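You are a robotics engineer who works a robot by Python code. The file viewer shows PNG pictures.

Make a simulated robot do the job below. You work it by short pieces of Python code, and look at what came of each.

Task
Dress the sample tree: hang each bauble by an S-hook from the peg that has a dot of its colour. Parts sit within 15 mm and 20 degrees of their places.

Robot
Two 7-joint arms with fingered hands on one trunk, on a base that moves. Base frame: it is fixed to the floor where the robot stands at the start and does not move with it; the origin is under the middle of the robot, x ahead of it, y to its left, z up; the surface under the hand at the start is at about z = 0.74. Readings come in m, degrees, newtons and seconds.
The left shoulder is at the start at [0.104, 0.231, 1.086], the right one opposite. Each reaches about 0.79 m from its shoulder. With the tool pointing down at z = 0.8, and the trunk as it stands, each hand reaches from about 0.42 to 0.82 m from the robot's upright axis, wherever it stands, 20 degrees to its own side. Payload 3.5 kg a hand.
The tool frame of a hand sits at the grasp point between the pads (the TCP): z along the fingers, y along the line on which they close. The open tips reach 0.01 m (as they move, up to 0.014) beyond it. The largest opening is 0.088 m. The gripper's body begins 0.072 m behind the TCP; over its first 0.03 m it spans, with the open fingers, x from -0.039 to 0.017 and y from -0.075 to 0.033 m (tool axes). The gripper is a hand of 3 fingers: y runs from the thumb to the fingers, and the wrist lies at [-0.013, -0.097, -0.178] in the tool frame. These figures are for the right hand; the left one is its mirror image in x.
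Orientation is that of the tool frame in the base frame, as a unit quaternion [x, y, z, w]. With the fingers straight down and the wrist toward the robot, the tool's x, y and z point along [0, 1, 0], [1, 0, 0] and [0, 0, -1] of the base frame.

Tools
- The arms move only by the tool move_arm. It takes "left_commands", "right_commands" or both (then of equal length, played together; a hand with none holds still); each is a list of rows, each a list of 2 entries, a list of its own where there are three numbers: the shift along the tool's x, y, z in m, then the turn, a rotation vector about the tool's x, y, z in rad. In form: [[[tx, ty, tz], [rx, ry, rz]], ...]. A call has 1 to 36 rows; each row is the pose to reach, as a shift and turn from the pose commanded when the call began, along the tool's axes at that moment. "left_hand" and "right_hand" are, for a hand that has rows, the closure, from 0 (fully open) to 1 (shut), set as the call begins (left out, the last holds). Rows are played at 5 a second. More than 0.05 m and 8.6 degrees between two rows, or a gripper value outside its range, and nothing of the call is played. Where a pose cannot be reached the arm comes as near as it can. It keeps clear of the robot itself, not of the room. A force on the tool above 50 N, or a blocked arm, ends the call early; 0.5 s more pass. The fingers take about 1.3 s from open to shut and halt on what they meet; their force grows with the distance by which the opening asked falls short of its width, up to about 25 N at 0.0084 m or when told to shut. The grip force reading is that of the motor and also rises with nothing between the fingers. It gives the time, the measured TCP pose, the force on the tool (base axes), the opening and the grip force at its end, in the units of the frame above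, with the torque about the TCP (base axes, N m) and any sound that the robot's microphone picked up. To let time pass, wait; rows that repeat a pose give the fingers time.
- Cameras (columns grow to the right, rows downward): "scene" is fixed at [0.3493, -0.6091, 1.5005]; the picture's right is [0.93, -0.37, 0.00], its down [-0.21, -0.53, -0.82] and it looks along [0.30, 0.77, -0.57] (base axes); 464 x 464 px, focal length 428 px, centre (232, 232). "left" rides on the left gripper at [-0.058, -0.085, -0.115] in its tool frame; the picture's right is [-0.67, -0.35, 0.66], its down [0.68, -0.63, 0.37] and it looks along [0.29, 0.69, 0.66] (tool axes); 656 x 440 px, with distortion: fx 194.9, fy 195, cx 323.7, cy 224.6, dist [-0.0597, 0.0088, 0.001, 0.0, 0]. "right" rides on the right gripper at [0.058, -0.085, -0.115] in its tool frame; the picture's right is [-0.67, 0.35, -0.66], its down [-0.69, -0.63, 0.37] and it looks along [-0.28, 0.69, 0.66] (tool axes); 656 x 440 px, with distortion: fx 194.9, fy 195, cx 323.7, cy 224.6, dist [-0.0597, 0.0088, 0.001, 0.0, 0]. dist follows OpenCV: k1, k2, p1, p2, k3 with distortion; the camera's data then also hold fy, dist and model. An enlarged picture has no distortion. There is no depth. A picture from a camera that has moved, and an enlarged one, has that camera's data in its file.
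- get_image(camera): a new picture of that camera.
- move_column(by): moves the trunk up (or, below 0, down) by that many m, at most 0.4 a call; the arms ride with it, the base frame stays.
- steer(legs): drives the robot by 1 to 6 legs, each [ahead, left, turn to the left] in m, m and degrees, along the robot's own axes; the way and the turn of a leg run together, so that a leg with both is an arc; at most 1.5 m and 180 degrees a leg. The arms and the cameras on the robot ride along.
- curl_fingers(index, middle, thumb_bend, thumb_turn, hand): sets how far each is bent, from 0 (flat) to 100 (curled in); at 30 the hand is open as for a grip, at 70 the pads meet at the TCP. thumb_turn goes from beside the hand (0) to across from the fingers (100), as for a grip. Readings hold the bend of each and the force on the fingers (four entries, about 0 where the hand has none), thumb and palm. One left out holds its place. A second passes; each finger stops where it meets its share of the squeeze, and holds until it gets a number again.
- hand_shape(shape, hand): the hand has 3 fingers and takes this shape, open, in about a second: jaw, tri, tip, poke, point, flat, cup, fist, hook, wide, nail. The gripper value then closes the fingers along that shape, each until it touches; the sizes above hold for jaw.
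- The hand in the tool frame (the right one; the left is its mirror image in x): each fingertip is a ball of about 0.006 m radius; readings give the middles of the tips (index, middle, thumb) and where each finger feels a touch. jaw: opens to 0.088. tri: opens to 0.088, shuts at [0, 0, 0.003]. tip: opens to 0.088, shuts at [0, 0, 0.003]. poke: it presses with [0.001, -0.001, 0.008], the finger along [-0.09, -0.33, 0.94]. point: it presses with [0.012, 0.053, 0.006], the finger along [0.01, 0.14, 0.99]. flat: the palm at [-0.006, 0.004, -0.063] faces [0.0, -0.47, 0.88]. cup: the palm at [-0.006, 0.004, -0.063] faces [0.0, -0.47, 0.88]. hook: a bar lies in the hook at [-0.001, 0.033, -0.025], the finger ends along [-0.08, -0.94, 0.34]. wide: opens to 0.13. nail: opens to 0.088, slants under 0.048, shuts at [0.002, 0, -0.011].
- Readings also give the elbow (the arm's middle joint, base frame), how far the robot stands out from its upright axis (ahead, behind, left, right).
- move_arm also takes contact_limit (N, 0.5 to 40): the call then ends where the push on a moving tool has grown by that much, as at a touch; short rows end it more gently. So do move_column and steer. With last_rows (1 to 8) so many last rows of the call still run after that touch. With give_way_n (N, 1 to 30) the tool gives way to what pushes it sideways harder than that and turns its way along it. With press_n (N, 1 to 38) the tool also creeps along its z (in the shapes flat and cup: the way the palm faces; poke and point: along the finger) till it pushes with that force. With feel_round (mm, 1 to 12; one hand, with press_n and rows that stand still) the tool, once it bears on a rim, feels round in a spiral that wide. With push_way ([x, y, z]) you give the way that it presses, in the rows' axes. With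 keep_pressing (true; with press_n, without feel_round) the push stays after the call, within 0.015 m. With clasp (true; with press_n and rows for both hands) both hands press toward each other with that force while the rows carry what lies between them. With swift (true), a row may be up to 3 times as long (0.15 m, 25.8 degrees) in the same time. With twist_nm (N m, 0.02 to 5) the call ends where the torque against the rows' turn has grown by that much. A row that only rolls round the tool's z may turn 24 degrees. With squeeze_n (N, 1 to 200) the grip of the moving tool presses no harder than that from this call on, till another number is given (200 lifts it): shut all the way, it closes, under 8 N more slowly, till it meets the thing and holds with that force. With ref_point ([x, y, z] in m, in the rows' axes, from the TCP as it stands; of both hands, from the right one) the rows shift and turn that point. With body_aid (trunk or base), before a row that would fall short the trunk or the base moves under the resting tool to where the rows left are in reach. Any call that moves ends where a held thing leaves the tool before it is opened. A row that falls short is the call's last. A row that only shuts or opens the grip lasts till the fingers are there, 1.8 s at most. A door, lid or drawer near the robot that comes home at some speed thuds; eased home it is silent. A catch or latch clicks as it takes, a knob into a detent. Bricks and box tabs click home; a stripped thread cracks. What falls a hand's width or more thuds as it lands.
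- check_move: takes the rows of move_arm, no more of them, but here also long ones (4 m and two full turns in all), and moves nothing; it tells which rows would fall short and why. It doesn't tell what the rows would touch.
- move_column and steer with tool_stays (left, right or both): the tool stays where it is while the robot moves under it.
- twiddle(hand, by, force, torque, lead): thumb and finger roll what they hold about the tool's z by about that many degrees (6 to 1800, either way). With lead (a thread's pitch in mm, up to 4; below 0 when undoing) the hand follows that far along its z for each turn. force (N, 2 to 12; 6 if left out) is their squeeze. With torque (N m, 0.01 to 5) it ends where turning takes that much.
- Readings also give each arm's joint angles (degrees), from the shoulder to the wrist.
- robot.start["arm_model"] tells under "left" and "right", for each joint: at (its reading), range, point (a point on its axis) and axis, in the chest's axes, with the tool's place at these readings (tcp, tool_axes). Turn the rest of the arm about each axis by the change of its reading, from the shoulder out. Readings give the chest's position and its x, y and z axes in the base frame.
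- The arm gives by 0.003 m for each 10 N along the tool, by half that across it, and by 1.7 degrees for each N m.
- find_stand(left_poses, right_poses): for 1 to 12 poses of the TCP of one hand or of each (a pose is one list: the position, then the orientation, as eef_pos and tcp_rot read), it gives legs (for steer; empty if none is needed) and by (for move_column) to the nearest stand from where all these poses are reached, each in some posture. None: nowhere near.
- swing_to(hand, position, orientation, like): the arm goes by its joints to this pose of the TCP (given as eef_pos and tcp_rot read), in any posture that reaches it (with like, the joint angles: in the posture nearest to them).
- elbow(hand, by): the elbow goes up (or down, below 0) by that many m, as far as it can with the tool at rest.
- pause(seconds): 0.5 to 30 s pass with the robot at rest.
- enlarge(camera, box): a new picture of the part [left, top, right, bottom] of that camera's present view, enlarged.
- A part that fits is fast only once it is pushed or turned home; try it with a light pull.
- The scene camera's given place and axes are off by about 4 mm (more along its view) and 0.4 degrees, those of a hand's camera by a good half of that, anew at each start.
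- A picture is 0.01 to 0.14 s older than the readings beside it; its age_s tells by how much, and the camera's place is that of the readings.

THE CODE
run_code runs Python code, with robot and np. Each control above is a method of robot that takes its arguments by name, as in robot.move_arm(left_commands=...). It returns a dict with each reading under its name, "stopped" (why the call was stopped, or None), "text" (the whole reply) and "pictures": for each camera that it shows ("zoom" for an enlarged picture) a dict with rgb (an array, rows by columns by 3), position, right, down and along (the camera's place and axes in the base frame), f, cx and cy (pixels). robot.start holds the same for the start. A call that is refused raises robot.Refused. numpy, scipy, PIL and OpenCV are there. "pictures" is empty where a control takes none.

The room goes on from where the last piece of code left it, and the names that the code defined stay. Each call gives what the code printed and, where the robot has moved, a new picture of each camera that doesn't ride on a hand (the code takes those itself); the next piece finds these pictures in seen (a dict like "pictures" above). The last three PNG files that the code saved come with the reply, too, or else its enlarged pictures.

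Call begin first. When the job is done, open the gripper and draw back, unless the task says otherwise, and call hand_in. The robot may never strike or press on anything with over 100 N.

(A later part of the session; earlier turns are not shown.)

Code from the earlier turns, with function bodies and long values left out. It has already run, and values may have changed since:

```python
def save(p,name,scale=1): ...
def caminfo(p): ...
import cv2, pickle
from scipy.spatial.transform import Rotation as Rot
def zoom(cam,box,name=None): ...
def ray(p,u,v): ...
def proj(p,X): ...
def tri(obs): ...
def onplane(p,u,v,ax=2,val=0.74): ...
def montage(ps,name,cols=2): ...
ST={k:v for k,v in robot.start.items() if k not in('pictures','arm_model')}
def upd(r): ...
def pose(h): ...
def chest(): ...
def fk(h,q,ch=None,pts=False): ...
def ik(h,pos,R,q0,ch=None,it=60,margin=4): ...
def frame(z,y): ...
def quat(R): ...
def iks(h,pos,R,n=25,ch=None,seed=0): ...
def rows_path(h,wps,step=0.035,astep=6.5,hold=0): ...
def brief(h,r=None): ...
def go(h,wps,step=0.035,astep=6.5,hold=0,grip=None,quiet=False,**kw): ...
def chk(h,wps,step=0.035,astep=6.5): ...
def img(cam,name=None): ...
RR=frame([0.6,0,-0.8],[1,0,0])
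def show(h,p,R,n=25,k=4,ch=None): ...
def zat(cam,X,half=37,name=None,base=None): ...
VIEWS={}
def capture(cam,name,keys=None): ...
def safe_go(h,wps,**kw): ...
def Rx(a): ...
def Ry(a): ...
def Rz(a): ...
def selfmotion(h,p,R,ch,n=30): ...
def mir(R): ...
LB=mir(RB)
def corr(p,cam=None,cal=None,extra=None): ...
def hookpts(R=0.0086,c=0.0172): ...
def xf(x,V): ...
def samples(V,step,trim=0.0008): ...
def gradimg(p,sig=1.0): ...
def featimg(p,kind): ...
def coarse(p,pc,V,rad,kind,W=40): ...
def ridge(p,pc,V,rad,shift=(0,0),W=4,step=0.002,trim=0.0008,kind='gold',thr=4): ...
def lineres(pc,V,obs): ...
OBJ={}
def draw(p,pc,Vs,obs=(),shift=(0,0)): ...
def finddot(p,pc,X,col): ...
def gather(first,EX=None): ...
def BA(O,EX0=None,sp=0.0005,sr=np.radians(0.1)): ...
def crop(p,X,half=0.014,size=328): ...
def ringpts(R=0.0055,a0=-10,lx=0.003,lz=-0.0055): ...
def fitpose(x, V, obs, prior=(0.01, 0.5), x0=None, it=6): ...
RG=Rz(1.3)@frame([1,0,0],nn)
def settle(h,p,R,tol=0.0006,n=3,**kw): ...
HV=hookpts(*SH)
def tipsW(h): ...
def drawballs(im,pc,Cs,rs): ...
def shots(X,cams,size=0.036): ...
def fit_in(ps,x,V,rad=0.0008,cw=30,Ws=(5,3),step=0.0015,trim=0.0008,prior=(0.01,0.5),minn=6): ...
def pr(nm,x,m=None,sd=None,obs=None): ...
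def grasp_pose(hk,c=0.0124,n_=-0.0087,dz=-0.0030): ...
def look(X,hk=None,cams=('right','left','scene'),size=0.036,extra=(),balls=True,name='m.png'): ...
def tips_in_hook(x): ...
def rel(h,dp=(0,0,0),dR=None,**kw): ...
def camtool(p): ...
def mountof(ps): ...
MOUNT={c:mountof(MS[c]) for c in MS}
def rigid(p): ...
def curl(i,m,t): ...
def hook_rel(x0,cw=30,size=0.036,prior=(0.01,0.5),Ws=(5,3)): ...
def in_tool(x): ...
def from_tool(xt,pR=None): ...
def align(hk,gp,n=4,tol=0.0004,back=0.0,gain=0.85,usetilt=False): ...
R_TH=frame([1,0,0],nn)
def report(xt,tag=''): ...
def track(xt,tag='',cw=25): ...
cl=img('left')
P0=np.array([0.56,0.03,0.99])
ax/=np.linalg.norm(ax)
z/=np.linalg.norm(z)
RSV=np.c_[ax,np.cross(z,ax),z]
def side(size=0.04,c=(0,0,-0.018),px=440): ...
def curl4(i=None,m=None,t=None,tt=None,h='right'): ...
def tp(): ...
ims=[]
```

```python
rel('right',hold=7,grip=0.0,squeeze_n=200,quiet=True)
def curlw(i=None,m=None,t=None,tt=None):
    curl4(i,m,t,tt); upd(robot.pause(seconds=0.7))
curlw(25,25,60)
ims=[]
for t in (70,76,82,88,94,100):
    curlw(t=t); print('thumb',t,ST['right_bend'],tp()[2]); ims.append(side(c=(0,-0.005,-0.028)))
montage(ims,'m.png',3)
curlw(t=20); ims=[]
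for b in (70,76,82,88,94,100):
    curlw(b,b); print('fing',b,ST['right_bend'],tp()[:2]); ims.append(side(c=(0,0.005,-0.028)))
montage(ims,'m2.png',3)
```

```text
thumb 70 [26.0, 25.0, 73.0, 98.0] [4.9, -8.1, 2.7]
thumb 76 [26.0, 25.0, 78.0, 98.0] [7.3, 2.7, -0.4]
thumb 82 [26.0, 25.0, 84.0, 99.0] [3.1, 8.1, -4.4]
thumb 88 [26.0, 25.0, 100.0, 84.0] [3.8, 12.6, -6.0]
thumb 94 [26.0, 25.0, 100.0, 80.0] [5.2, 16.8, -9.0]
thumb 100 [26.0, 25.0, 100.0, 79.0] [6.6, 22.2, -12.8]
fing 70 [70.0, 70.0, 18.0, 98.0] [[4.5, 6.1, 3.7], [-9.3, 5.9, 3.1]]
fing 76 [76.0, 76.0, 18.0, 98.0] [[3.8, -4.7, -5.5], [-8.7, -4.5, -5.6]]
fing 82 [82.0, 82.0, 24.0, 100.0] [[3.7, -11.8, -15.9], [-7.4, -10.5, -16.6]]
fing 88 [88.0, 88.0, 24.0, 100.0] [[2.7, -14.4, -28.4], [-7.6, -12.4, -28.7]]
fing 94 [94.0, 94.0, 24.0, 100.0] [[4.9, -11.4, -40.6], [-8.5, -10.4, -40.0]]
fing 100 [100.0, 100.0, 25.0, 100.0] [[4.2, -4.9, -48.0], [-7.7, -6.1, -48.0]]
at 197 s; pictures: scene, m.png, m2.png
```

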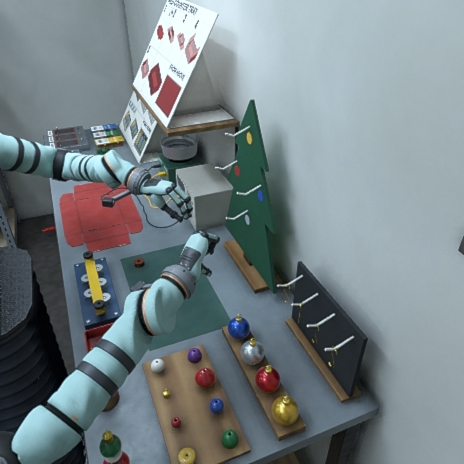

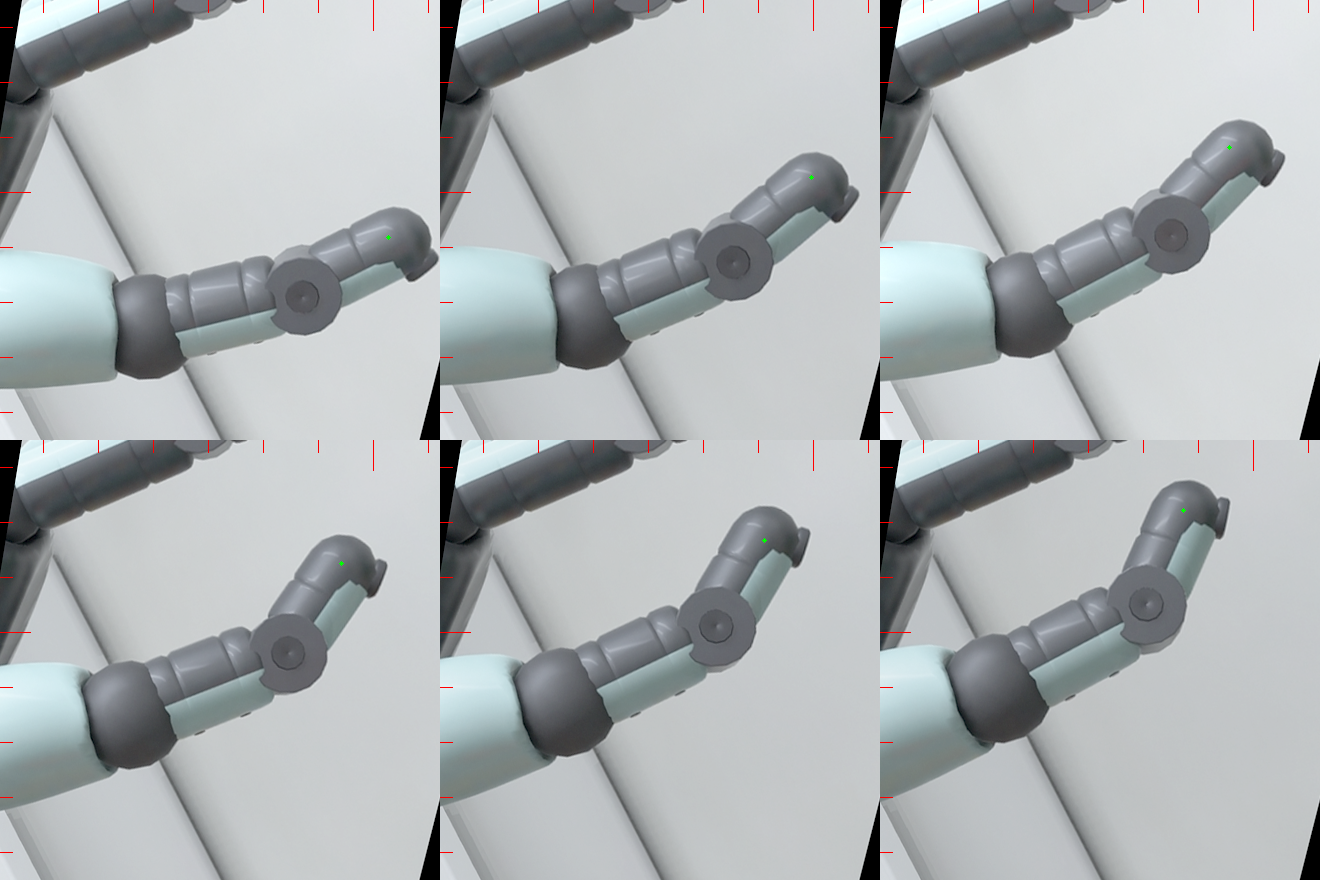

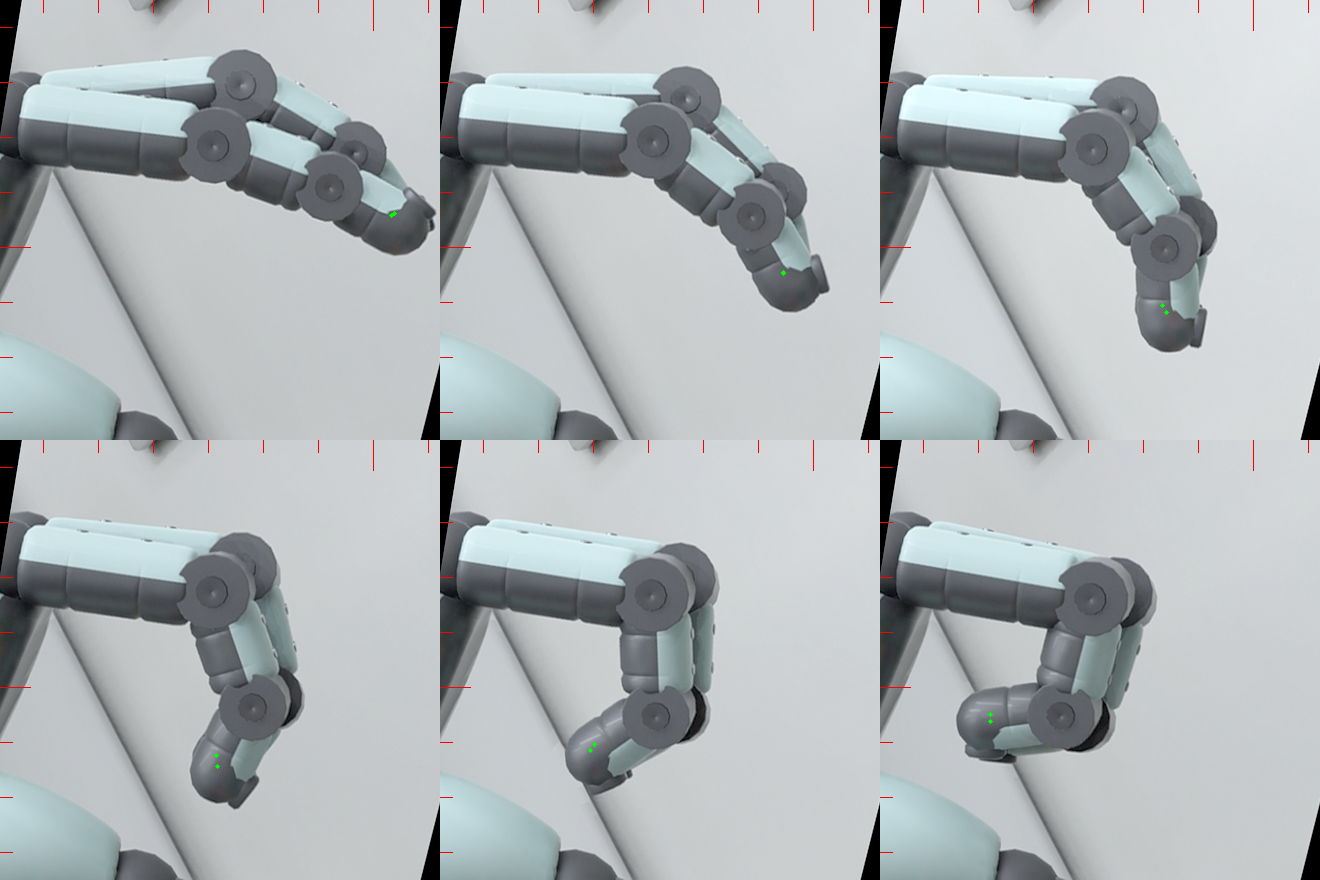

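```python
upd(robot.hand_shape(shape='jaw',hand='right')); curlw(66,66,66); print(tp())
gp2=lambda x: grasp_pose(x,c=0.002,n_=0.0003)
hk=OBJ['hk2'].copy(); pg,Rg=gp2(hk)
safe_go('right',[([0.60,-0.08,0.96],RG),(pg-[0.05,0,-0.02],Rg),(pg-[0.028,0,0],Rg)],step=0.02,hold=2)
hk=align(hk,gp2,n=3,back=0.028)
rel('right',0.014*Rg[:,2],step=0.004,hold=2,quiet=True)
hk=align(hk,gp2,n=3,back=0.014)
rel('right',0.014*Rg[:,2],step=0.003,hold=2)
res,p=hook_rel(hk);pr('r',*res); print(tips_in_hook(res[0]))
S=look(hk[:3],None,balls=False)
```

```text
[[5.0, 9.7, 2.7], [-9.8, 9.8, 2.4], [5.1, -11.8, 3.0]]
right pos [ 0.6673 -0.14    0.8647] z [1.    0.023 0.005] y [-0.017  0.861 -0.509] F [0.0, -0.6, 0.2] open 0.0066 grip 0.1 q [43.4, 67.6, -48.9, 76.4, -17.1, 20.7, -38.0] stopped None t 205.5
   err [0.0009 0.0017 0.0002]
align err mm [ 0.45 -1.41 -0.66] [-0.1  0.3 -0.8] res 0.04 n 36
align err mm [-1.02 -0.49 -0.32] [-0.2  0.3 -0.7] res 0.05 n 34
align err mm [ 0.25 -0.14  0.44] [-0.2  0.3 -0.9] res 0.07 n 35
align err mm [0.18 0.21 0.98] [-0.2  0.3 -0.6] res 0.05 n 26
align err mm [0.25 0.32 0.97] [-0.2  0.3 -0.8] res 0.03 n 26
align err mm [-0.39 -0.06  0.03] [-0.2  0.3 -0.8] res 0.01 n 26
right pos [ 0.6948 -0.1415  0.8644] z [1.    0.022 0.006] y [-0.016  0.861 -0.508] F [-0.3, 0.4, 0.0] open 0.0066 grip 0.0 q [49.9, 63.9, -53.9, 67.5, -16.0, 24.6, -40.1] stopped None t 211.1
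   err [0.0007 0.0007 0.0004]
r [ 697.6 -143.9  862.7] [-1.3  1.3  0.2] res 0.12 sd [0.58 0.48 0.11] [1.4 1.5 1.5] n [28]
[[ -0.   -2.   11. ]
 [ -0.8  12.8  10.7]
 [  0.3  -2.6 -10.5]]
at 211 s; pictures: scene, m.png
```

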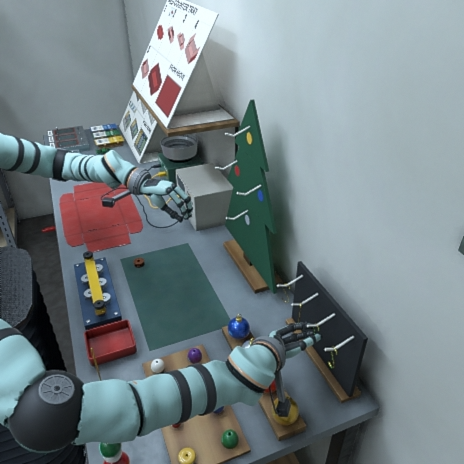

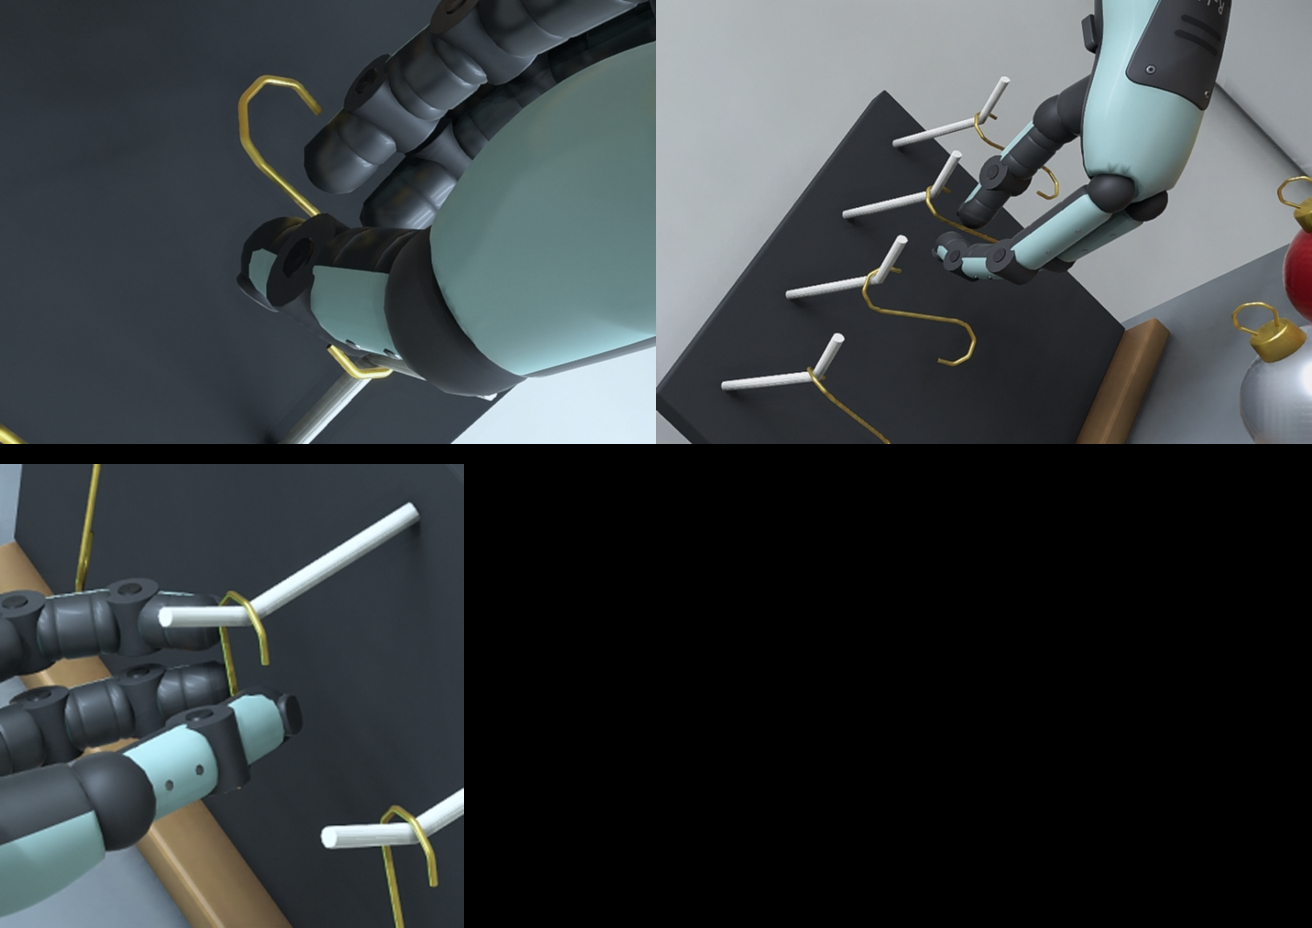

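```python
def report(xt,tag=''):
    Rth=Rot.from_rotvec(xt[3:6]).as_matrix()
    dev=np.degrees(Rot.from_matrix(Rth@R_TH).as_rotvec())
    print(tag,'t',ST['clock'],'centre',(xt[:3]*1e3).round(1),'rot',dev.round(1),'ff',[ST['right_finger forces'][i] for i in (0,1,4)],'bend',ST['right_bend'],'grip',ST['right_gripper_force'])
    return dev
xt=in_tool(res[0]); report(xt)
curl4(66,66,66,100); print(tp()); ims=[]
for b in ((68,68,68),(69,69,69),(70,70,70)):
    curl4(*b); xt,dev,p=track(xt,str(b)); print('    ',tp()); ims.append(draw(p,corr(p),[xf(from_tool(xt),HV)]))
    if max(ST['right_finger forces'])>0.5: break
for k in range(6):
    upd(robot.pause(seconds=1.5)); xt,dev,p=track(xt,f't{k}'); ims.append(draw(p,corr(p),[xf(from_tool(xt),HV)]))
montage([ims[1],ims[-6],ims[-4],ims[-1]],'m.png')
```

```text
t 211.1 centre [ 2.8 -1.2  2.8] rot [ 0.   2.  -1.5] ff [0.1, 0.0, 0.0] bend [66.0, 66.0, 66.0, 98.0] grip 0.0
[[5.0, 9.7, 2.7], [-9.8, 9.8, 2.4], [0.0, -10.6, 2.4]]
(68, 68, 68) res 0.09 n 30 t 212.9 centre [ 2.7 -1.   3. ] rot [ 0.1  1.8 -1.3] ff [0.1, 0.0, 0.1] bend [68.0, 68.0, 67.0, 100.0] grip 0.1
     [[5.2, 7.7, 2.9], [-10.6, 8.8, 3.4], [0.8, -8.7, 3.5]]
(69, 69, 69) res 0.01 n 28 t 213.8 centre [1.8 0.4 3.2] rot [0.1 1.3 2.8] ff [0.0, 0.1, 0.0] bend [69.0, 69.0, 69.0, 100.0] grip 0.0
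     [[4.7, 7.2, 3.2], [-9.7, 6.4, 2.9], [0.4, -7.3, 2.7]]
(70, 70, 70) res 0.23 n 28 t 214.7 centre [1.7 0.2 3.6] rot [1.3 1.  1.5] ff [0.3, 0.1, 0.3] bend [69.0, 70.0, 70.0, 100.0] grip 0.8
     [[5.4, 6.6, 4.1], [-10.3, 5.8, 2.2], [0.4, -7.3, 2.7]]
t0 res 0.09 n 27 t 216.2 centre [ 1.9 -0.3  6.9] rot [ 9.9 -1.5  1. ] ff [0.1, 0.1, 0.0] bend [67.0, 70.0, 68.0, 100.0] grip 0.0
t1 res 0.11 n 28 t 218.0 centre [1.5 0.3 6.8] rot [ 9.5 -2.1  3.1] ff [0.1, 0.0, 0.0] bend [70.0, 70.0, 70.0, 100.0] grip 0.1
t2 res 0.07 n 28 t 219.5 centre [1.7 0.1 6.4] rot [ 9.6 -2.5  3.4] ff [0.1, 0.0, 0.0] bend [70.0, 70.0, 70.0, 100.0] grip 0.1
t3 res 0.07 n 28 t 221.0 centre [1.6 0.1 6.5] rot [ 9.5 -2.3  3.2] ff [0.0, 0.0, 0.0] bend [70.0, 70.0, 70.0, 100.0] grip 0.0
t4 res 0.06 n 28 t 222.5 centre [1.6 0.1 6.5] rot [ 9.4 -2.8  3.5] ff [0.0, 0.2, 0.1] bend [70.0, 70.0, 70.0, 100.0] grip 0.2
t5 res 0.05 n 28 t 224.0 centre [1.7 0.1 6.4] rot [ 9.5 -2.8  3.5] ff [0.0, 0.0, 0.0] bend [70.0, 70.0, 70.0, 100.0] grip 0.1
at 224 s; pictures: scene, m.png
```

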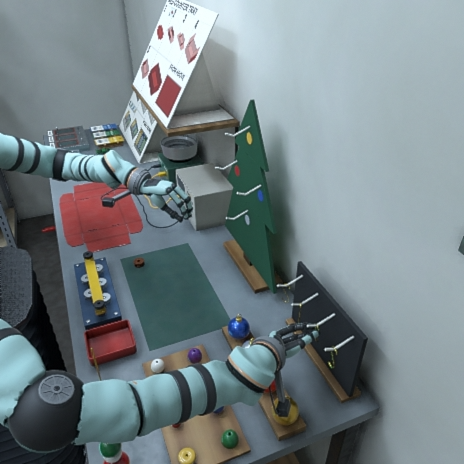

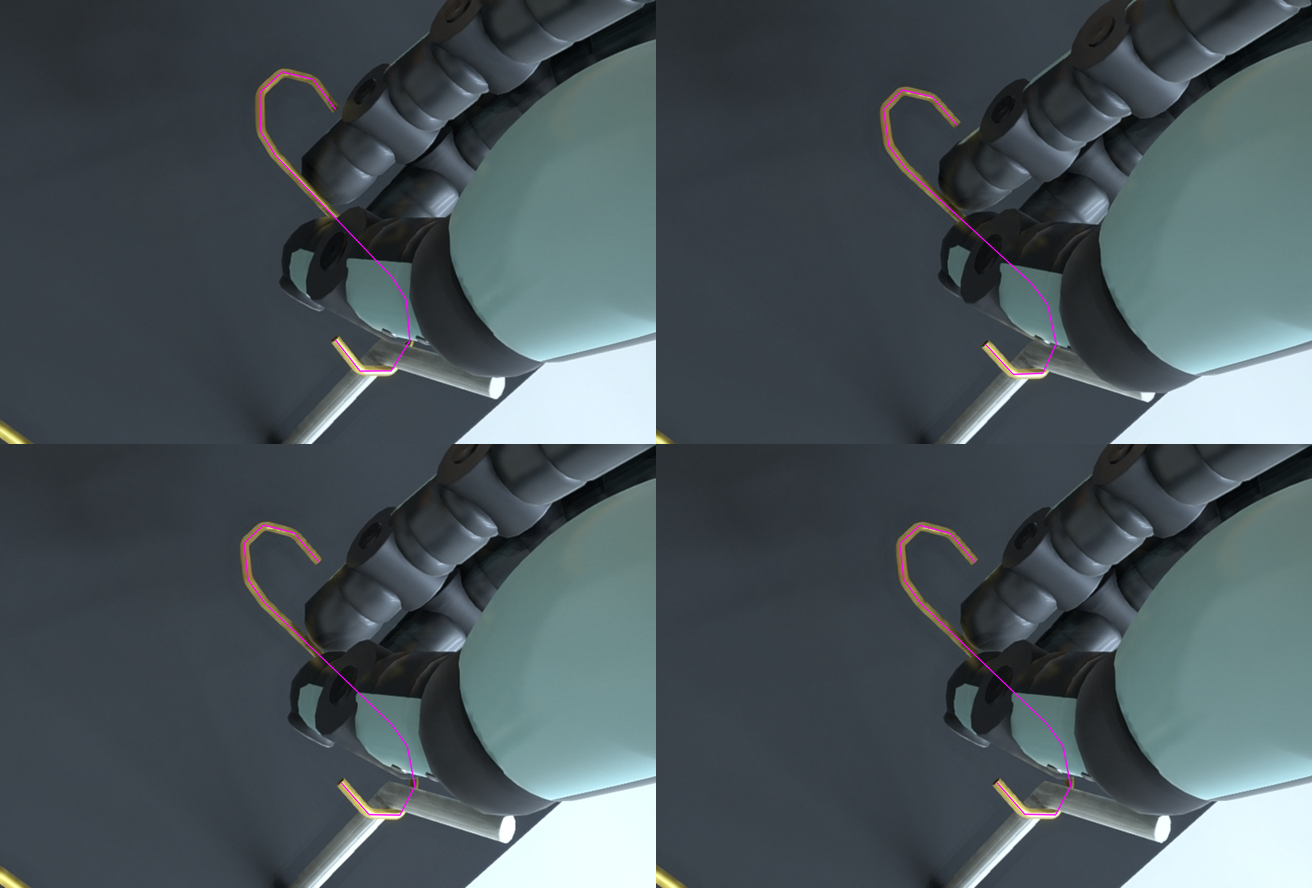

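```python
curl4(66,66,66)
rel('right',[-0.03,0,0.0],step=0.005,hold=1)
safe_go('right',[([0.63,-0.14,0.90],RG),([0.58,-0.16,0.98],RG)],hold=1)
def RRod(E=50,tilt=10,yaw=1.3):
    a=np.array([0,-np.cos(np.radians(E)),-np.sin(np.radians(E))]);t=np.radians(tilt)
    return Rz(yaw)@frame(np.cos(t)*a+np.sin(t)*np.array([1,0,0]),[1,0,0])
RL=RRod()
tl=[('h0',[0.695,-0.02,0.87]),('h3',[0.698,-0.2,0.87]),('sil',[0.675,0.227,0.90]),('red',[0.673,0.295,1.0]),('gold',[0.674,0.227,1.13])]
cp,cR=chest()
for by,dz in ((0.05,0),(-0.08,0)):
    print('base',by)
    for nm,p in tl: print('  ',nm,selfmotion('left',p,RL,(cp+[0,by-0.2184,dz],cR),20)[:4])
```

```text
right pos [ 0.6639 -0.1424  0.8657] z [1.    0.02  0.003] y [-0.015  0.861 -0.509] F [-0.9, 0.1, 0.3] open 0.0074 grip 0.0 q [43.7, 68.3, -50.1, 77.0, -13.9, 20.2, -40.3] stopped None t 226.7
   err [-0.0008 -0.0008  0.0013]
right pos [ 0.5792 -0.1587  0.9802] z [1.    0.02  0.003] y [-0.015  0.861 -0.509] F [0.7, 0.0, -0.8] open 0.0072 grip 0.0 q [28.7, 93.6, -35.2, 104.9, -3.4, 13.6, -33.3] stopped None t 228.9
   err [-0.0008  0.0013  0.0002]
base 0.05
   h0 [(45, [91, 22, -92, 57, 43, -27, 124], 1.08), (14, [94, 22, -98, 57, -150, 25, -62], 1.1), (6, [74, 17, -56, 57, -158, 40, -107], 1.01), (5, [63, -18, 20, 56, 14, -54, 39], 0.95)]
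   h3 []
   sil [(45, [92, 60, -102, 82, 37, -8, 120], 1.15), (35, [58, 51, -43, 81, -129, 40, -134], 1.01), (26, [51, 3, 25, 81, 51, -86, 35], 0.9), (16, [100, 58, -117, 82, 148, 7, 10], 1.17)]
   red [(50, [54, 27, 12, 82, 73, -91, 52], 0.95), (25, [63, 63, -39, 83, -113, 48, -147], 1.07), (25, [68, 2, 49, 83, 51, -112, 35], 0.97), (17, [104, 72, -108, 83, -54, 12, -155], 1.21)]
   gold [(60, [71, 37, -4, 82, 80, -95, 74], 1.04), (42, [111, 70, -92, 83, -87, 35, -130], 1.24), (34, [84, 62, -46, 83, -118, 61, -138], 1.14), (30, [78, 7, 33, 82, 57, -120, 60], 1.03)]
base -0.08
   h0 [(49, [88, 42, -94, 71, 38, -19, 123], 1.1), (17, [64, 34, -48, 71, -147, 40, -121], 0.99), (10, [57, -13, 31, 70, 29, -71, 26], 0.93), (7, [105, 36, -127, 71, 157, 15, 14], 1.16)]
   h3 [(34, [93, 11, -95, 44, 51, -25, 119], 1.08), (22, [92, 11, -92, 44, -142, 25, -75], 1.08), (6, [79, 7, -56, 43, -158, 37, -106], 1.02), (5, [70, -18, 16, 43, 8, -45, 47], 0.98)]
   sil [(48, [48, 25, 20, 70, 73, -81, 30], 0.93), (42, [64, 67, -62, 71, 122, -26, 21], 1.08), (30, [95, 67, -117, 71, 29, 17, 118], 1.16), (29, [61, 6, 56, 71, 51, -101, 16], 0.95)]
   red [(63, [54, 47, 7, 65, 93, -82, 36], 1.0), (43, [69, 20, 56, 66, 59, -114, 27], 1.0), (33, [66, 73, -50, 65, 131, -46, 22], 1.11), (11, [56, 38, 21, 65, -151, 93, 161], 0.99)]
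   gold [(65, [69, 56, -10, 71, 99, -84, 57], 1.08), (43, [76, 25, 36, 71, 70, -121, 53], 1.05), (32, [102, 9, 84, 72, 115, 125, 115], 1.14), (8, [76, 69, -36, 72, -103, 66, -164], 1.14)]
at 229 s; pictures: scene
```

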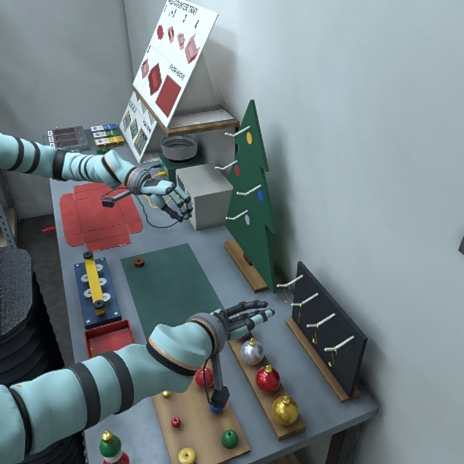

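```python
b=VIEWS['lC']['base']
for uv in ((472,85),(560,42),(445,150)): print(onplane(b,*uv,2,0.0))
safe_go('right',[([0.55,-0.10,1.02],RR)],hold=1); print(ST['right_elbow'])
safe_go('left',[([0.53,0.30,1.02],LB)],hold=1)
r=upd(robot.steer(legs=[[0,-0.31,0]])); print(r['stopped'],ST['robot x, y, heading'],ST['stands out']); brief('right'); brief('left')
```

```text
[ 0.4423 -1.9495  0.    ]
[-0.0379 -1.8567  0.    ]
[ 0.7108 -1.265   0.    ]
right pos [ 0.5485 -0.1028  1.0184] z [ 0.599 -0.002 -0.801] y [0.801 0.004 0.599] F [-0.5, 0.0, 0.2] open 0.0072 grip 0.1 q [23.4, 49.0, 6.3, 128.5, 46.6, -78.3, 54.4] stopped None t 233.5
   err [-0.0015 -0.0028 -0.0016]
[0.1684, -0.2365, 0.9353]
left pos [0.5304 0.2996 1.019 ] z [ 0.455 -0.447 -0.771] y [ 0.545 -0.545  0.637] F [-0.3, -0.3, 0.8] open 0.007 grip 0.1 q [52.7, 60.7, -37.1, 123.6, 51.3, -39.8, 46.3] stopped None t 235.5
   err [ 0.0004 -0.0004 -0.001 ]
None [0.001, -0.0842, -0.1] [0.572, 0.26, 0.531, 0.538]
right pos [ 0.5495 -0.4082  1.0177] z [ 0.6   -0.001 -0.8  ] y [0.8 0.  0.6] F [0.5, 0.1, -0.4] open 0.0072 grip 0.1 q [23.3, 48.9, 6.4, 128.4, 46.4, -77.9, 54.3] stopped None t 238.0
left pos [ 0.5315 -0.007   1.0189] z [ 0.451 -0.447 -0.772] y [ 0.543 -0.549  0.635] F [0.5, 0.7, 0.3] open 0.007 grip 0.1 q [52.6, 60.8, -37.1, 123.7, 51.3, -39.7, 46.2] stopped None t 238.0
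at 238 s; pictures: scene
```

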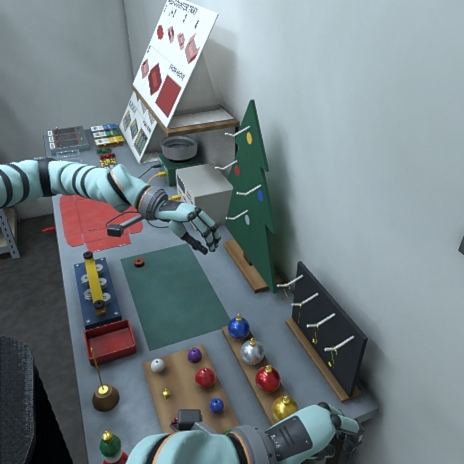

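```python
safe_go('right',[([0.57,-0.30,0.92],RR)],hold=1); print(ST['right_elbow'])
upd(robot.hand_shape(shape='tip',hand='left'))
safe_go('left',[([0.60,-0.09,0.98],RL)],hold=4,grip=0.8); print(ST['left_elbow'])
def tpl(): return (np.array(ST['left_fingertips'])*1e3).round(1).tolist()
ims=[]
for g_ in (0.8,0.93,0.97,0.8,0.985):
    rel('left',hold=6,grip=g_,quiet=True); t_=np.array(ST['left_fingertips'])
    print(g_,ST['left_opening'],ST['left_gripper_force'],ST['left_bend'],tpl(),round(np.linalg.norm(t_[0]-t_[2])*1e3,1))
    if g_>0.9:
        S=shots(pose('left')[0],['left','scene'],0.022); rigid(S['left'])
        ims+=[drawballs(draw(p,p,[]),corr(p),tipsW('left'),[.006,.006,.0067]) for p in S.values()]
montage(ims,'m.png')
```

```text
right pos [ 0.5705 -0.3003  0.9204] z [ 0.6   -0.001 -0.8  ] y [0.8 0.  0.6] F [0.2, 0.2, 0.4] open 0.0072 grip 0.1 q [24.6, 30.1, -13.5, 122.6, 16.2, -72.9, 57.0] stopped None t 240.3
   err [ 0.0005 -0.0003  0.0004]
[0.1797, -0.4566, 0.8648]
left pos [ 0.5999 -0.0938  0.9803] z [ 0.191 -0.629 -0.754] y [0.981 0.137 0.134] F [0.0, -0.8, 0.5] open 0.0172 grip 0.0 q [59.9, 28.3, -33.7, 102.8, 51.6, -81.1, 102.6] stopped None t 244.2
   err [-0.0001 -0.0038  0.0003]
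[0.3251, 0.2319, 0.9681]
0.8 0.0172 0.0 [62.0, 93.0, 62.0, 100.0] [[0.6, 13.4, 2.6], [6.4, -2.8, -40.5], [0.5, -16.3, 2.9]] 29.7
0.93 0.0061 0.0 [67.0, 93.0, 67.0, 100.0] [[-0.5, 8.6, 3.4], [7.2, -3.0, -39.5], [0.5, -9.9, 3.0]] 18.5
0.97 0.0 0.1 [66.0, 93.0, 70.0, 100.0] [[-0.8, 7.5, 4.0], [6.9, -3.5, -40.3], [0.2, -8.1, 3.1]] 15.7
0.8 0.0176 0.0 [62.0, 93.0, 63.0, 100.0] [[0.0, 13.9, 1.8], [6.9, -3.5, -40.3], [-0.3, -16.2, 3.0]] 30.1
0.985 0.0 24.9 [80.0, 96.0, 90.0, 100.0] [[-6.5, -18.5, -8.5], [8.2, 2.4, -42.9], [2.0, 12.8, -5.2]] 32.6
at 254 s; pictures: scene, m.png
```

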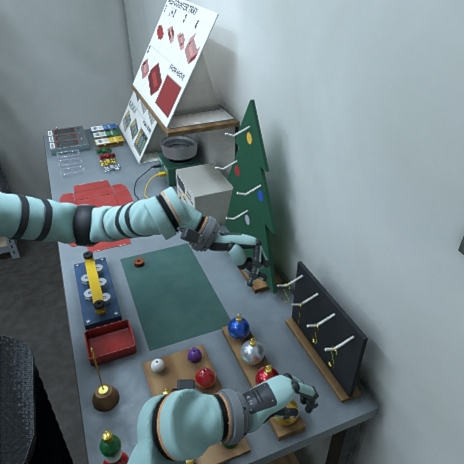

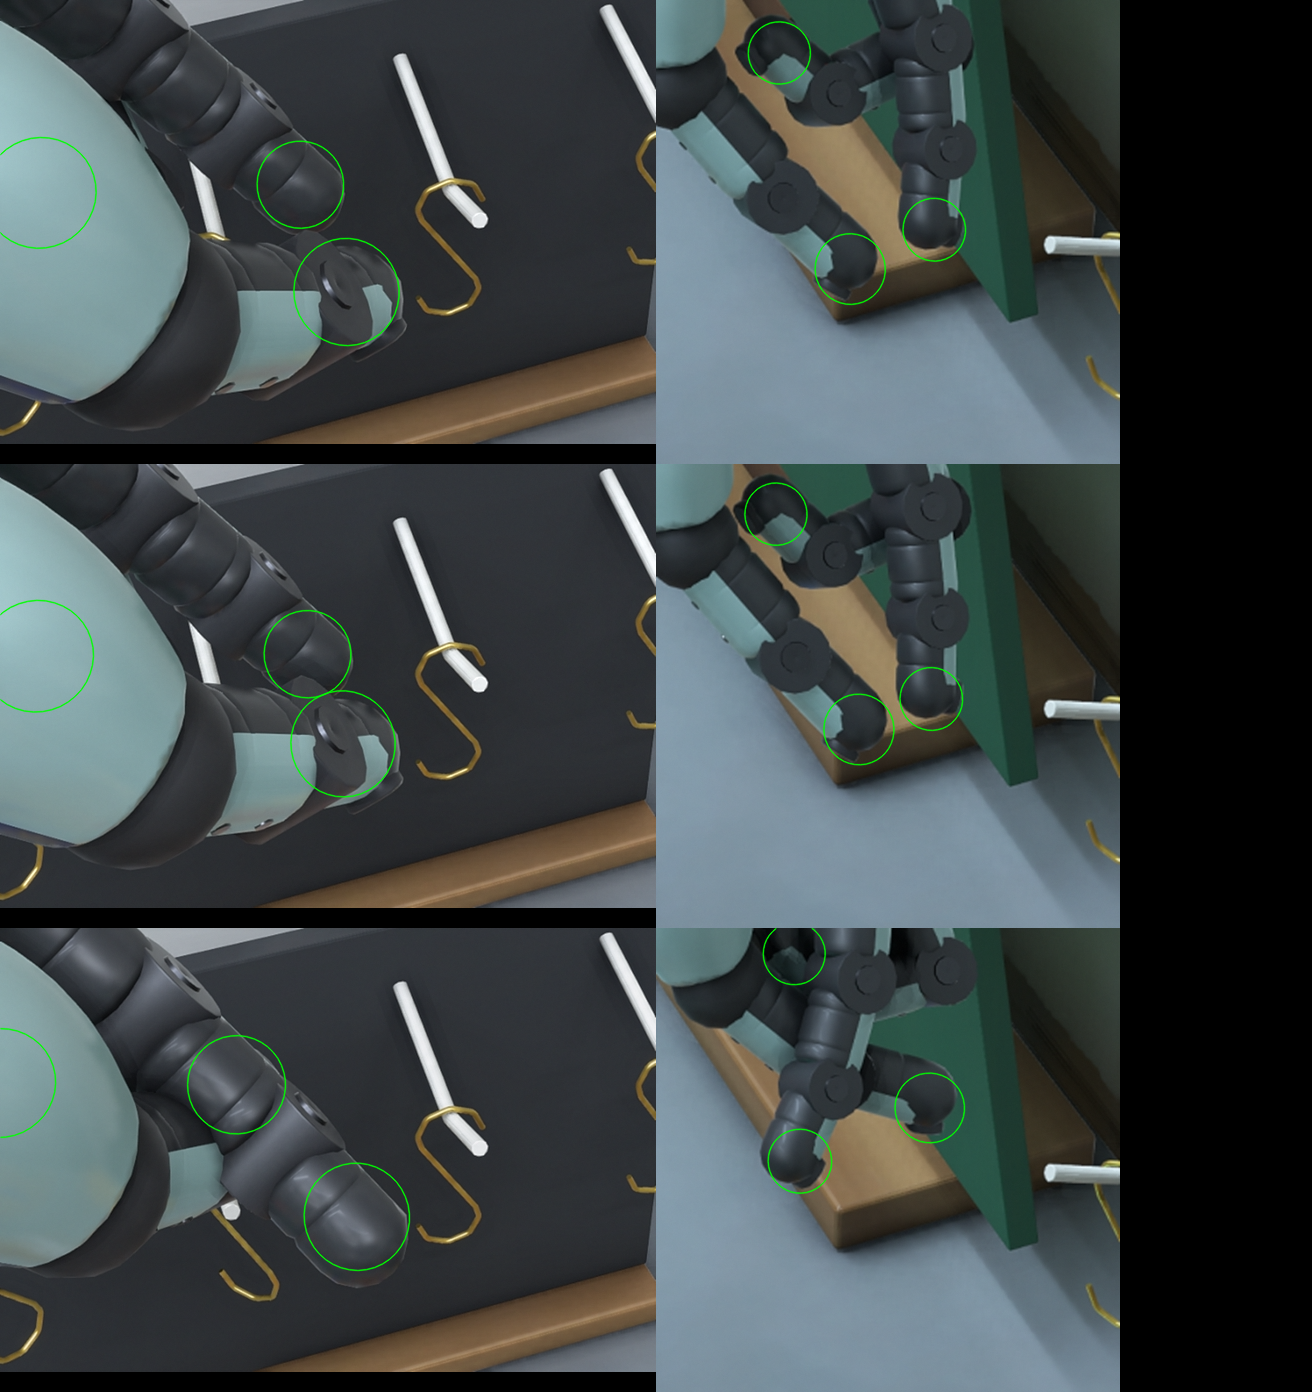

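```python
rel('left',hold=7,grip=0.8,quiet=True); print(ST['left_opening'],tpl())
rel('left',hold=4,grip=0.97,quiet=True); print(ST['left_opening'],tpl())
ims=[]
for t in (70,71,72,73):
    curl4(t=t,h='left'); t_=np.array(ST['left_fingertips'])
    print(t,ST['left_opening'],ST['left_gripper_force'],ST['left_bend'],tpl(),round(np.linalg.norm(t_[0]-t_[2])*1e3,1))
    S=shots(pose('left')[0],['scene'],0.016); ims+=[S['scene']]
montage(ims,'m.png')
```

```text
0.0179 [[0.1, 14.6, 3.1], [7.4, -2.7, -38.9], [0.2, -14.8, 2.4]]
0.0034 [[-1.4, 7.0, 3.0], [7.4, -2.7, -38.9], [0.2, -7.6, 2.7]]
70 0.0002 0.1 [69.0, 93.0, 70.0, 100.0] [[-1.4, 7.0, 3.0], [7.4, -2.7, -38.9], [-0.2, -8.0, 3.6]] 15.1
71 0.0002 0.1 [68.0, 93.0, 73.0, 100.0] [[-1.4, 7.0, 3.0], [7.4, -2.7, -38.9], [-0.7, -5.1, 1.8]] 12.2
72 0.0002 0.2 [68.0, 93.0, 71.0, 100.0] [[-0.5, 8.2, 3.6], [7.4, -2.7, -38.9], [-0.5, -3.9, 1.6]] 12.3
73 0.0002 0.0 [68.0, 93.0, 72.0, 100.0] [[-0.5, 8.2, 3.6], [7.4, -2.7, -38.9], [-0.9, -2.8, 1.8]] 11.2
at 262 s; pictures: scene, m.png
```

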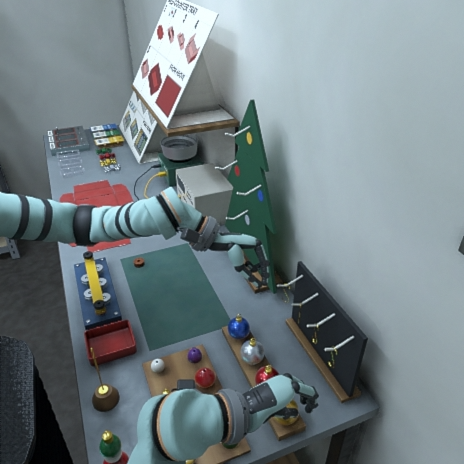

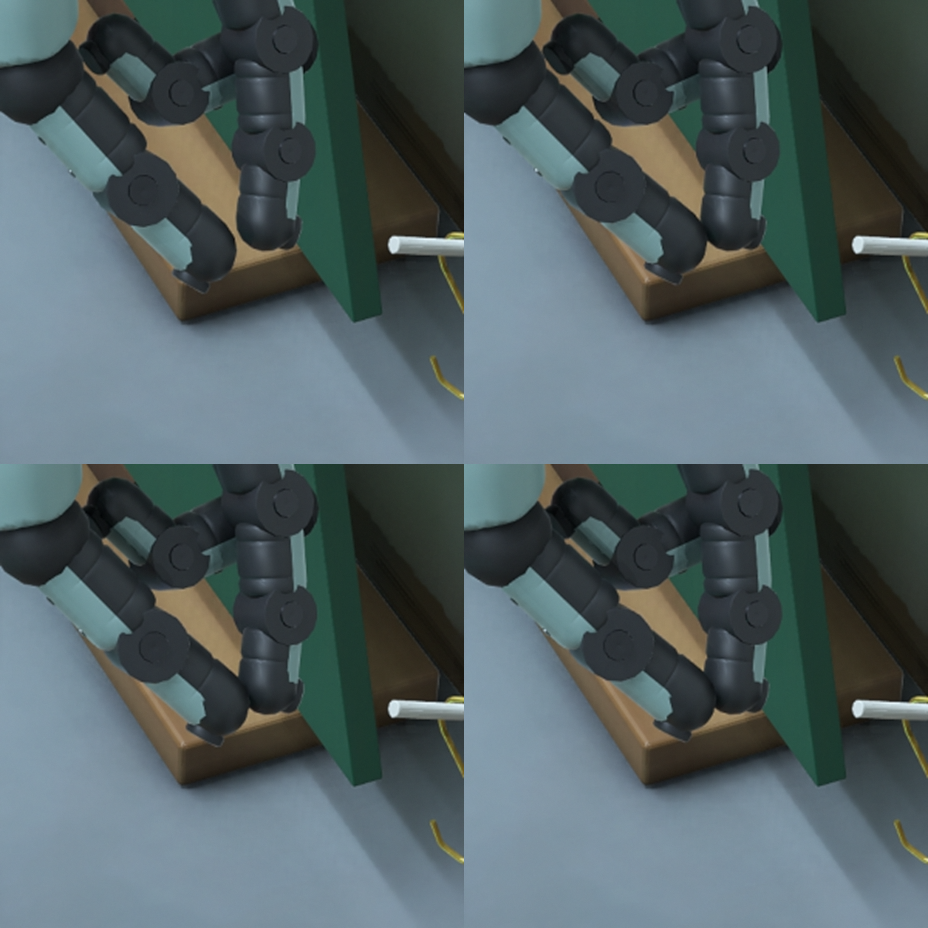

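```python
WT=np.array([-0.0006,0.0018,0.0025])
for k in ('gold','red','blue','silver'):
    b=OBJ['tp_'+k][1]; OBJ['tp_'+k]=np.array([b+[0.0372,0.0009,0.015],b,b+[-0.0185,-0.0004,0.0075]])
def locate(h,pegs,size=0.05,ret=False):
    # true TCP position from the pegs seen by the hand's own camera
    obs=[];b=img(h);rigid(b|{'cam':h})
    ps=[]
    for k in pegs:
        s=shots(OBJ[k][1]+[0.008,0,0.004],[h],0.035)
        if h in s: ps.append((k,rigid(s[h])))
    t=np.zeros(3)
    def cam(p,t): q=corr(p); q['position']=q['position']+t; return q
    for W in (12,4):
        obs=[]
        for k,p in ps:
            o=ridge(p,cam(p,t),OBJ[k],0.002,W=W,step=0.002,trim=0.003,kind='white')
            if len(o)>=3: obs.append((k,p,o))
        if not obs: print('no pegs seen'); return pose(h)[0]
        f=lambda t:np.concatenate([lineres(cam(p,t),OBJ[k],o) for k,p,o in obs])
        for it in range(6):
            r=f(t);J=np.stack([(f(t+np.eye(3)[j]*1e-6)-r)/1e-6 for j in range(3)],1);w=0.05/(1+(r/max(1.5,10*0.5**it))**2)
            Hs=J.T@(J*w[:,None])+np.eye(3)/0.0008**2; t-=np.linalg.solve(Hs,J.T@(w*r)+t/0.0008**2)
    if ret: print('  locate',(t*1e3).round(1),'res',np.median(np.abs(f(t))).round(2),[(k,len(o)) for k,p,o in obs])
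    return pose(h)[0]+t
def waist(pegs,ret=True): return locate('left',pegs,ret=ret)+pose('left')[1]@WT
def near(peg):
    if peg.startswith('rp'): i=int(peg[2]); return [f'rp{j}' for j in (i-1,i,i+1) if 0<=j<4]
    return {'tp_gold':['tp_gold','tp_blue'],'tp_red':['tp_red','tp_silver','tp_blue'],'tp_blue':['tp_blue','tp_silver'],'tp_silver':['tp_silver']}[peg]
def HW(peg,y,z,x=0): return OBJ[peg][1]+Rz(1.3)@np.array([x,y,z-22.4])*1e-3
def relW(peg,w): return (Rz(-1.3)@(w-OBJ[peg][1])*1e3+[0,0,22.4]).round(1)
def toW(peg,tgt,n=2,tol=0.0007,step=0.004,w=None):
    w=waist(near(peg),False) if w is None else w
    for k in range(n):
        if np.abs(tgt-w).max()<tol: break
        rel('left',(tgt-w)*(1 if k==0 else 0.8),hold=1,step=step,quiet=True); w=waist(near(peg),False)
    print('waist at',relW(peg,w),'target',relW(peg,tgt),'ff',[ST['left_finger forces'][i] for i in (0,1,4,5)],ST['stopped']); return w
def view(X,cams=('right','scene','left'),size=0.04,px=440,lines=()):
    S=shots(X,cams,size*1.25); ims=[]
    for c in cams:
        if c not in S: continue
        if c!='scene': rigid(S[c])
        q=crop(S[c],X,size,px); im=draw(q,q,lines); ims.append(np.clip(255*(im/255.)**0.75,0,255).astype(np.uint8))
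    return ims,S
rel('left',hold=5,grip=0.8,quiet=True)
PEG='rp2'; aL=np.array([0,-np.cos(np.radians(50)),-np.sin(np.radians(50))])
A0=HW(PEG,0.9,9.2,-0.0)
safe_go('left',[(A0-0.05*RL[:,2]-RL@WT,RL)],hold=2,step=0.02); print(ST['left_elbow'])
w=waist(near(PEG)); print(relW(PEG,w))
S=shots(OBJ['hk2'][:3],['right','scene'],0.04); rigid(S['right']); res=fit_in(list(S.values()),OBJ['hk2'],HV); pr('hk2',*res)
ims,S=view(OBJ[PEG][1]+[0,0.012,0],size=0.05); montage(ims,'m.png',3)
```

```text
left pos [ 0.6846 -0.1076  0.912 ] z [ 0.184 -0.628 -0.756] y [0.983 0.131 0.131] F [0.3, -0.4, 0.5] open 0.0179 grip 0.0 q [64.5, 21.2, -37.2, 73.5, 45.7, -56.6, 85.0] stopped None t 265.1
   err [-0.0011  0.0011  0.0009]
[0.3422, 0.19, 0.9757]
  locate [0.1 1.1 0.2] res 0.87 [('rp2', 24), ('rp3', 24)]
[-9.6 34.8 48. ]
hk2 [ 698.9 -141.2  862. ] [ 1.5 -1.3 -4.6] res 0.20 sd [0.09 0.08 0.12] [0.3 0.2 0.6] n [44, 45]
at 265 s; pictures: scene, m.png
```

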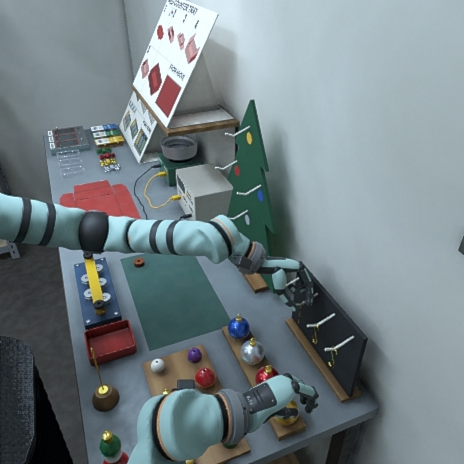

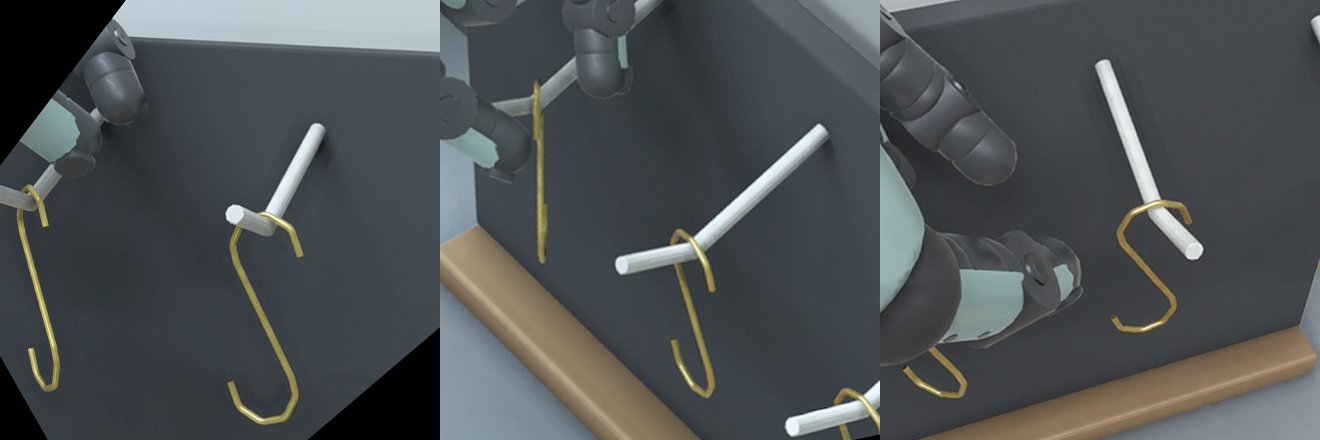

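```python
w=toW(PEG,A0-0.025*RL[:,2],w=w)
w=toW(PEG,A0,w=w)
ims,S=view(OBJ[PEG][1]+[0,0.004,-0.008],size=0.04); montage(ims,'m.png',3)
print(tpl())
```

```text
waist at [-3.9 16.7 28.5] target [-4.3 16.7 28.1] ff [0.0, 0.1, 0.1, 0.0] None
waist at [-0.3  1.   8.9] target [-0.   0.9  9.2] ff [0.0, 0.0, 0.0, 0.0] None
[[-0.3, 13.9, 3.4], [7.4, -2.7, -38.9], [-0.5, -16.8, 1.7]]
at 269 s; pictures: scene, m.png
```

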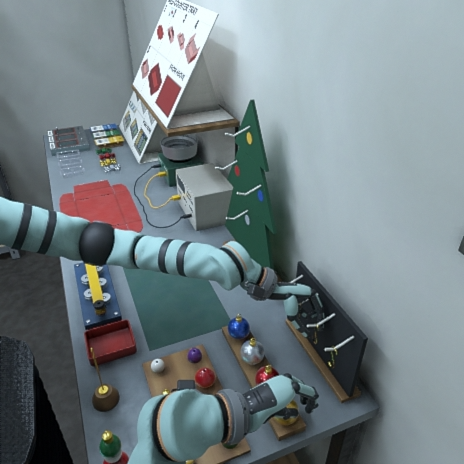

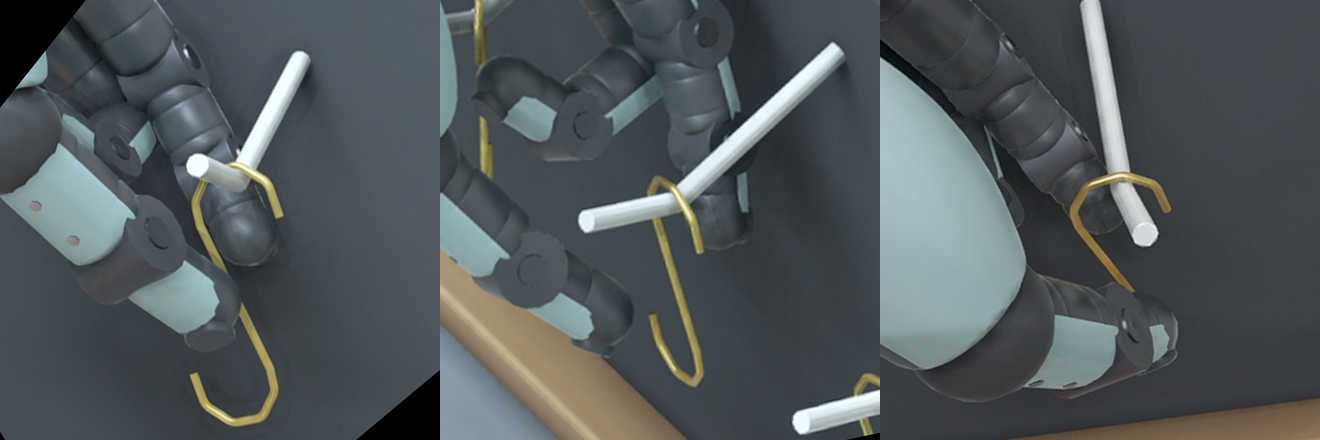

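```python
def ffl(): return [ST['left_finger forces'][i] for i in (0,1,4,5)]
def close_ring():
    rel('left',hold=2,grip=0.89,quiet=True); print(ffl())
    rel('left',hold=3,grip=0.97,quiet=True); print(ffl())
    curl4(t=72,h='left'); t_=np.array(ST['left_fingertips']); print(ffl(),tpl(),round(np.linalg.norm(t_[0]-t_[2])*1e3,1))
close_ring()
w=waist(near(PEG)); print(relW(PEG,w))
ims,S=view(OBJ[PEG][1]+[0,0.004,-0.008],size=0.04); montage(ims,'m.png',3)
```

```text
[0.1, 0.0, 0.0, 0.0]
[0.0, 0.1, 0.1, 0.0]
[0.1, 0.1, 0.0, 0.1] [[-1.2, 7.3, 3.4], [8.2, -3.3, -38.3], [-0.6, -3.9, 2.2]] 11.3
  locate [ 0.1 -0.3  0.4] res 0.29 [('rp2', 24), ('rp3', 24)]
[-0.3  1.   9. ]
at 273 s; pictures: scene, m.png
```

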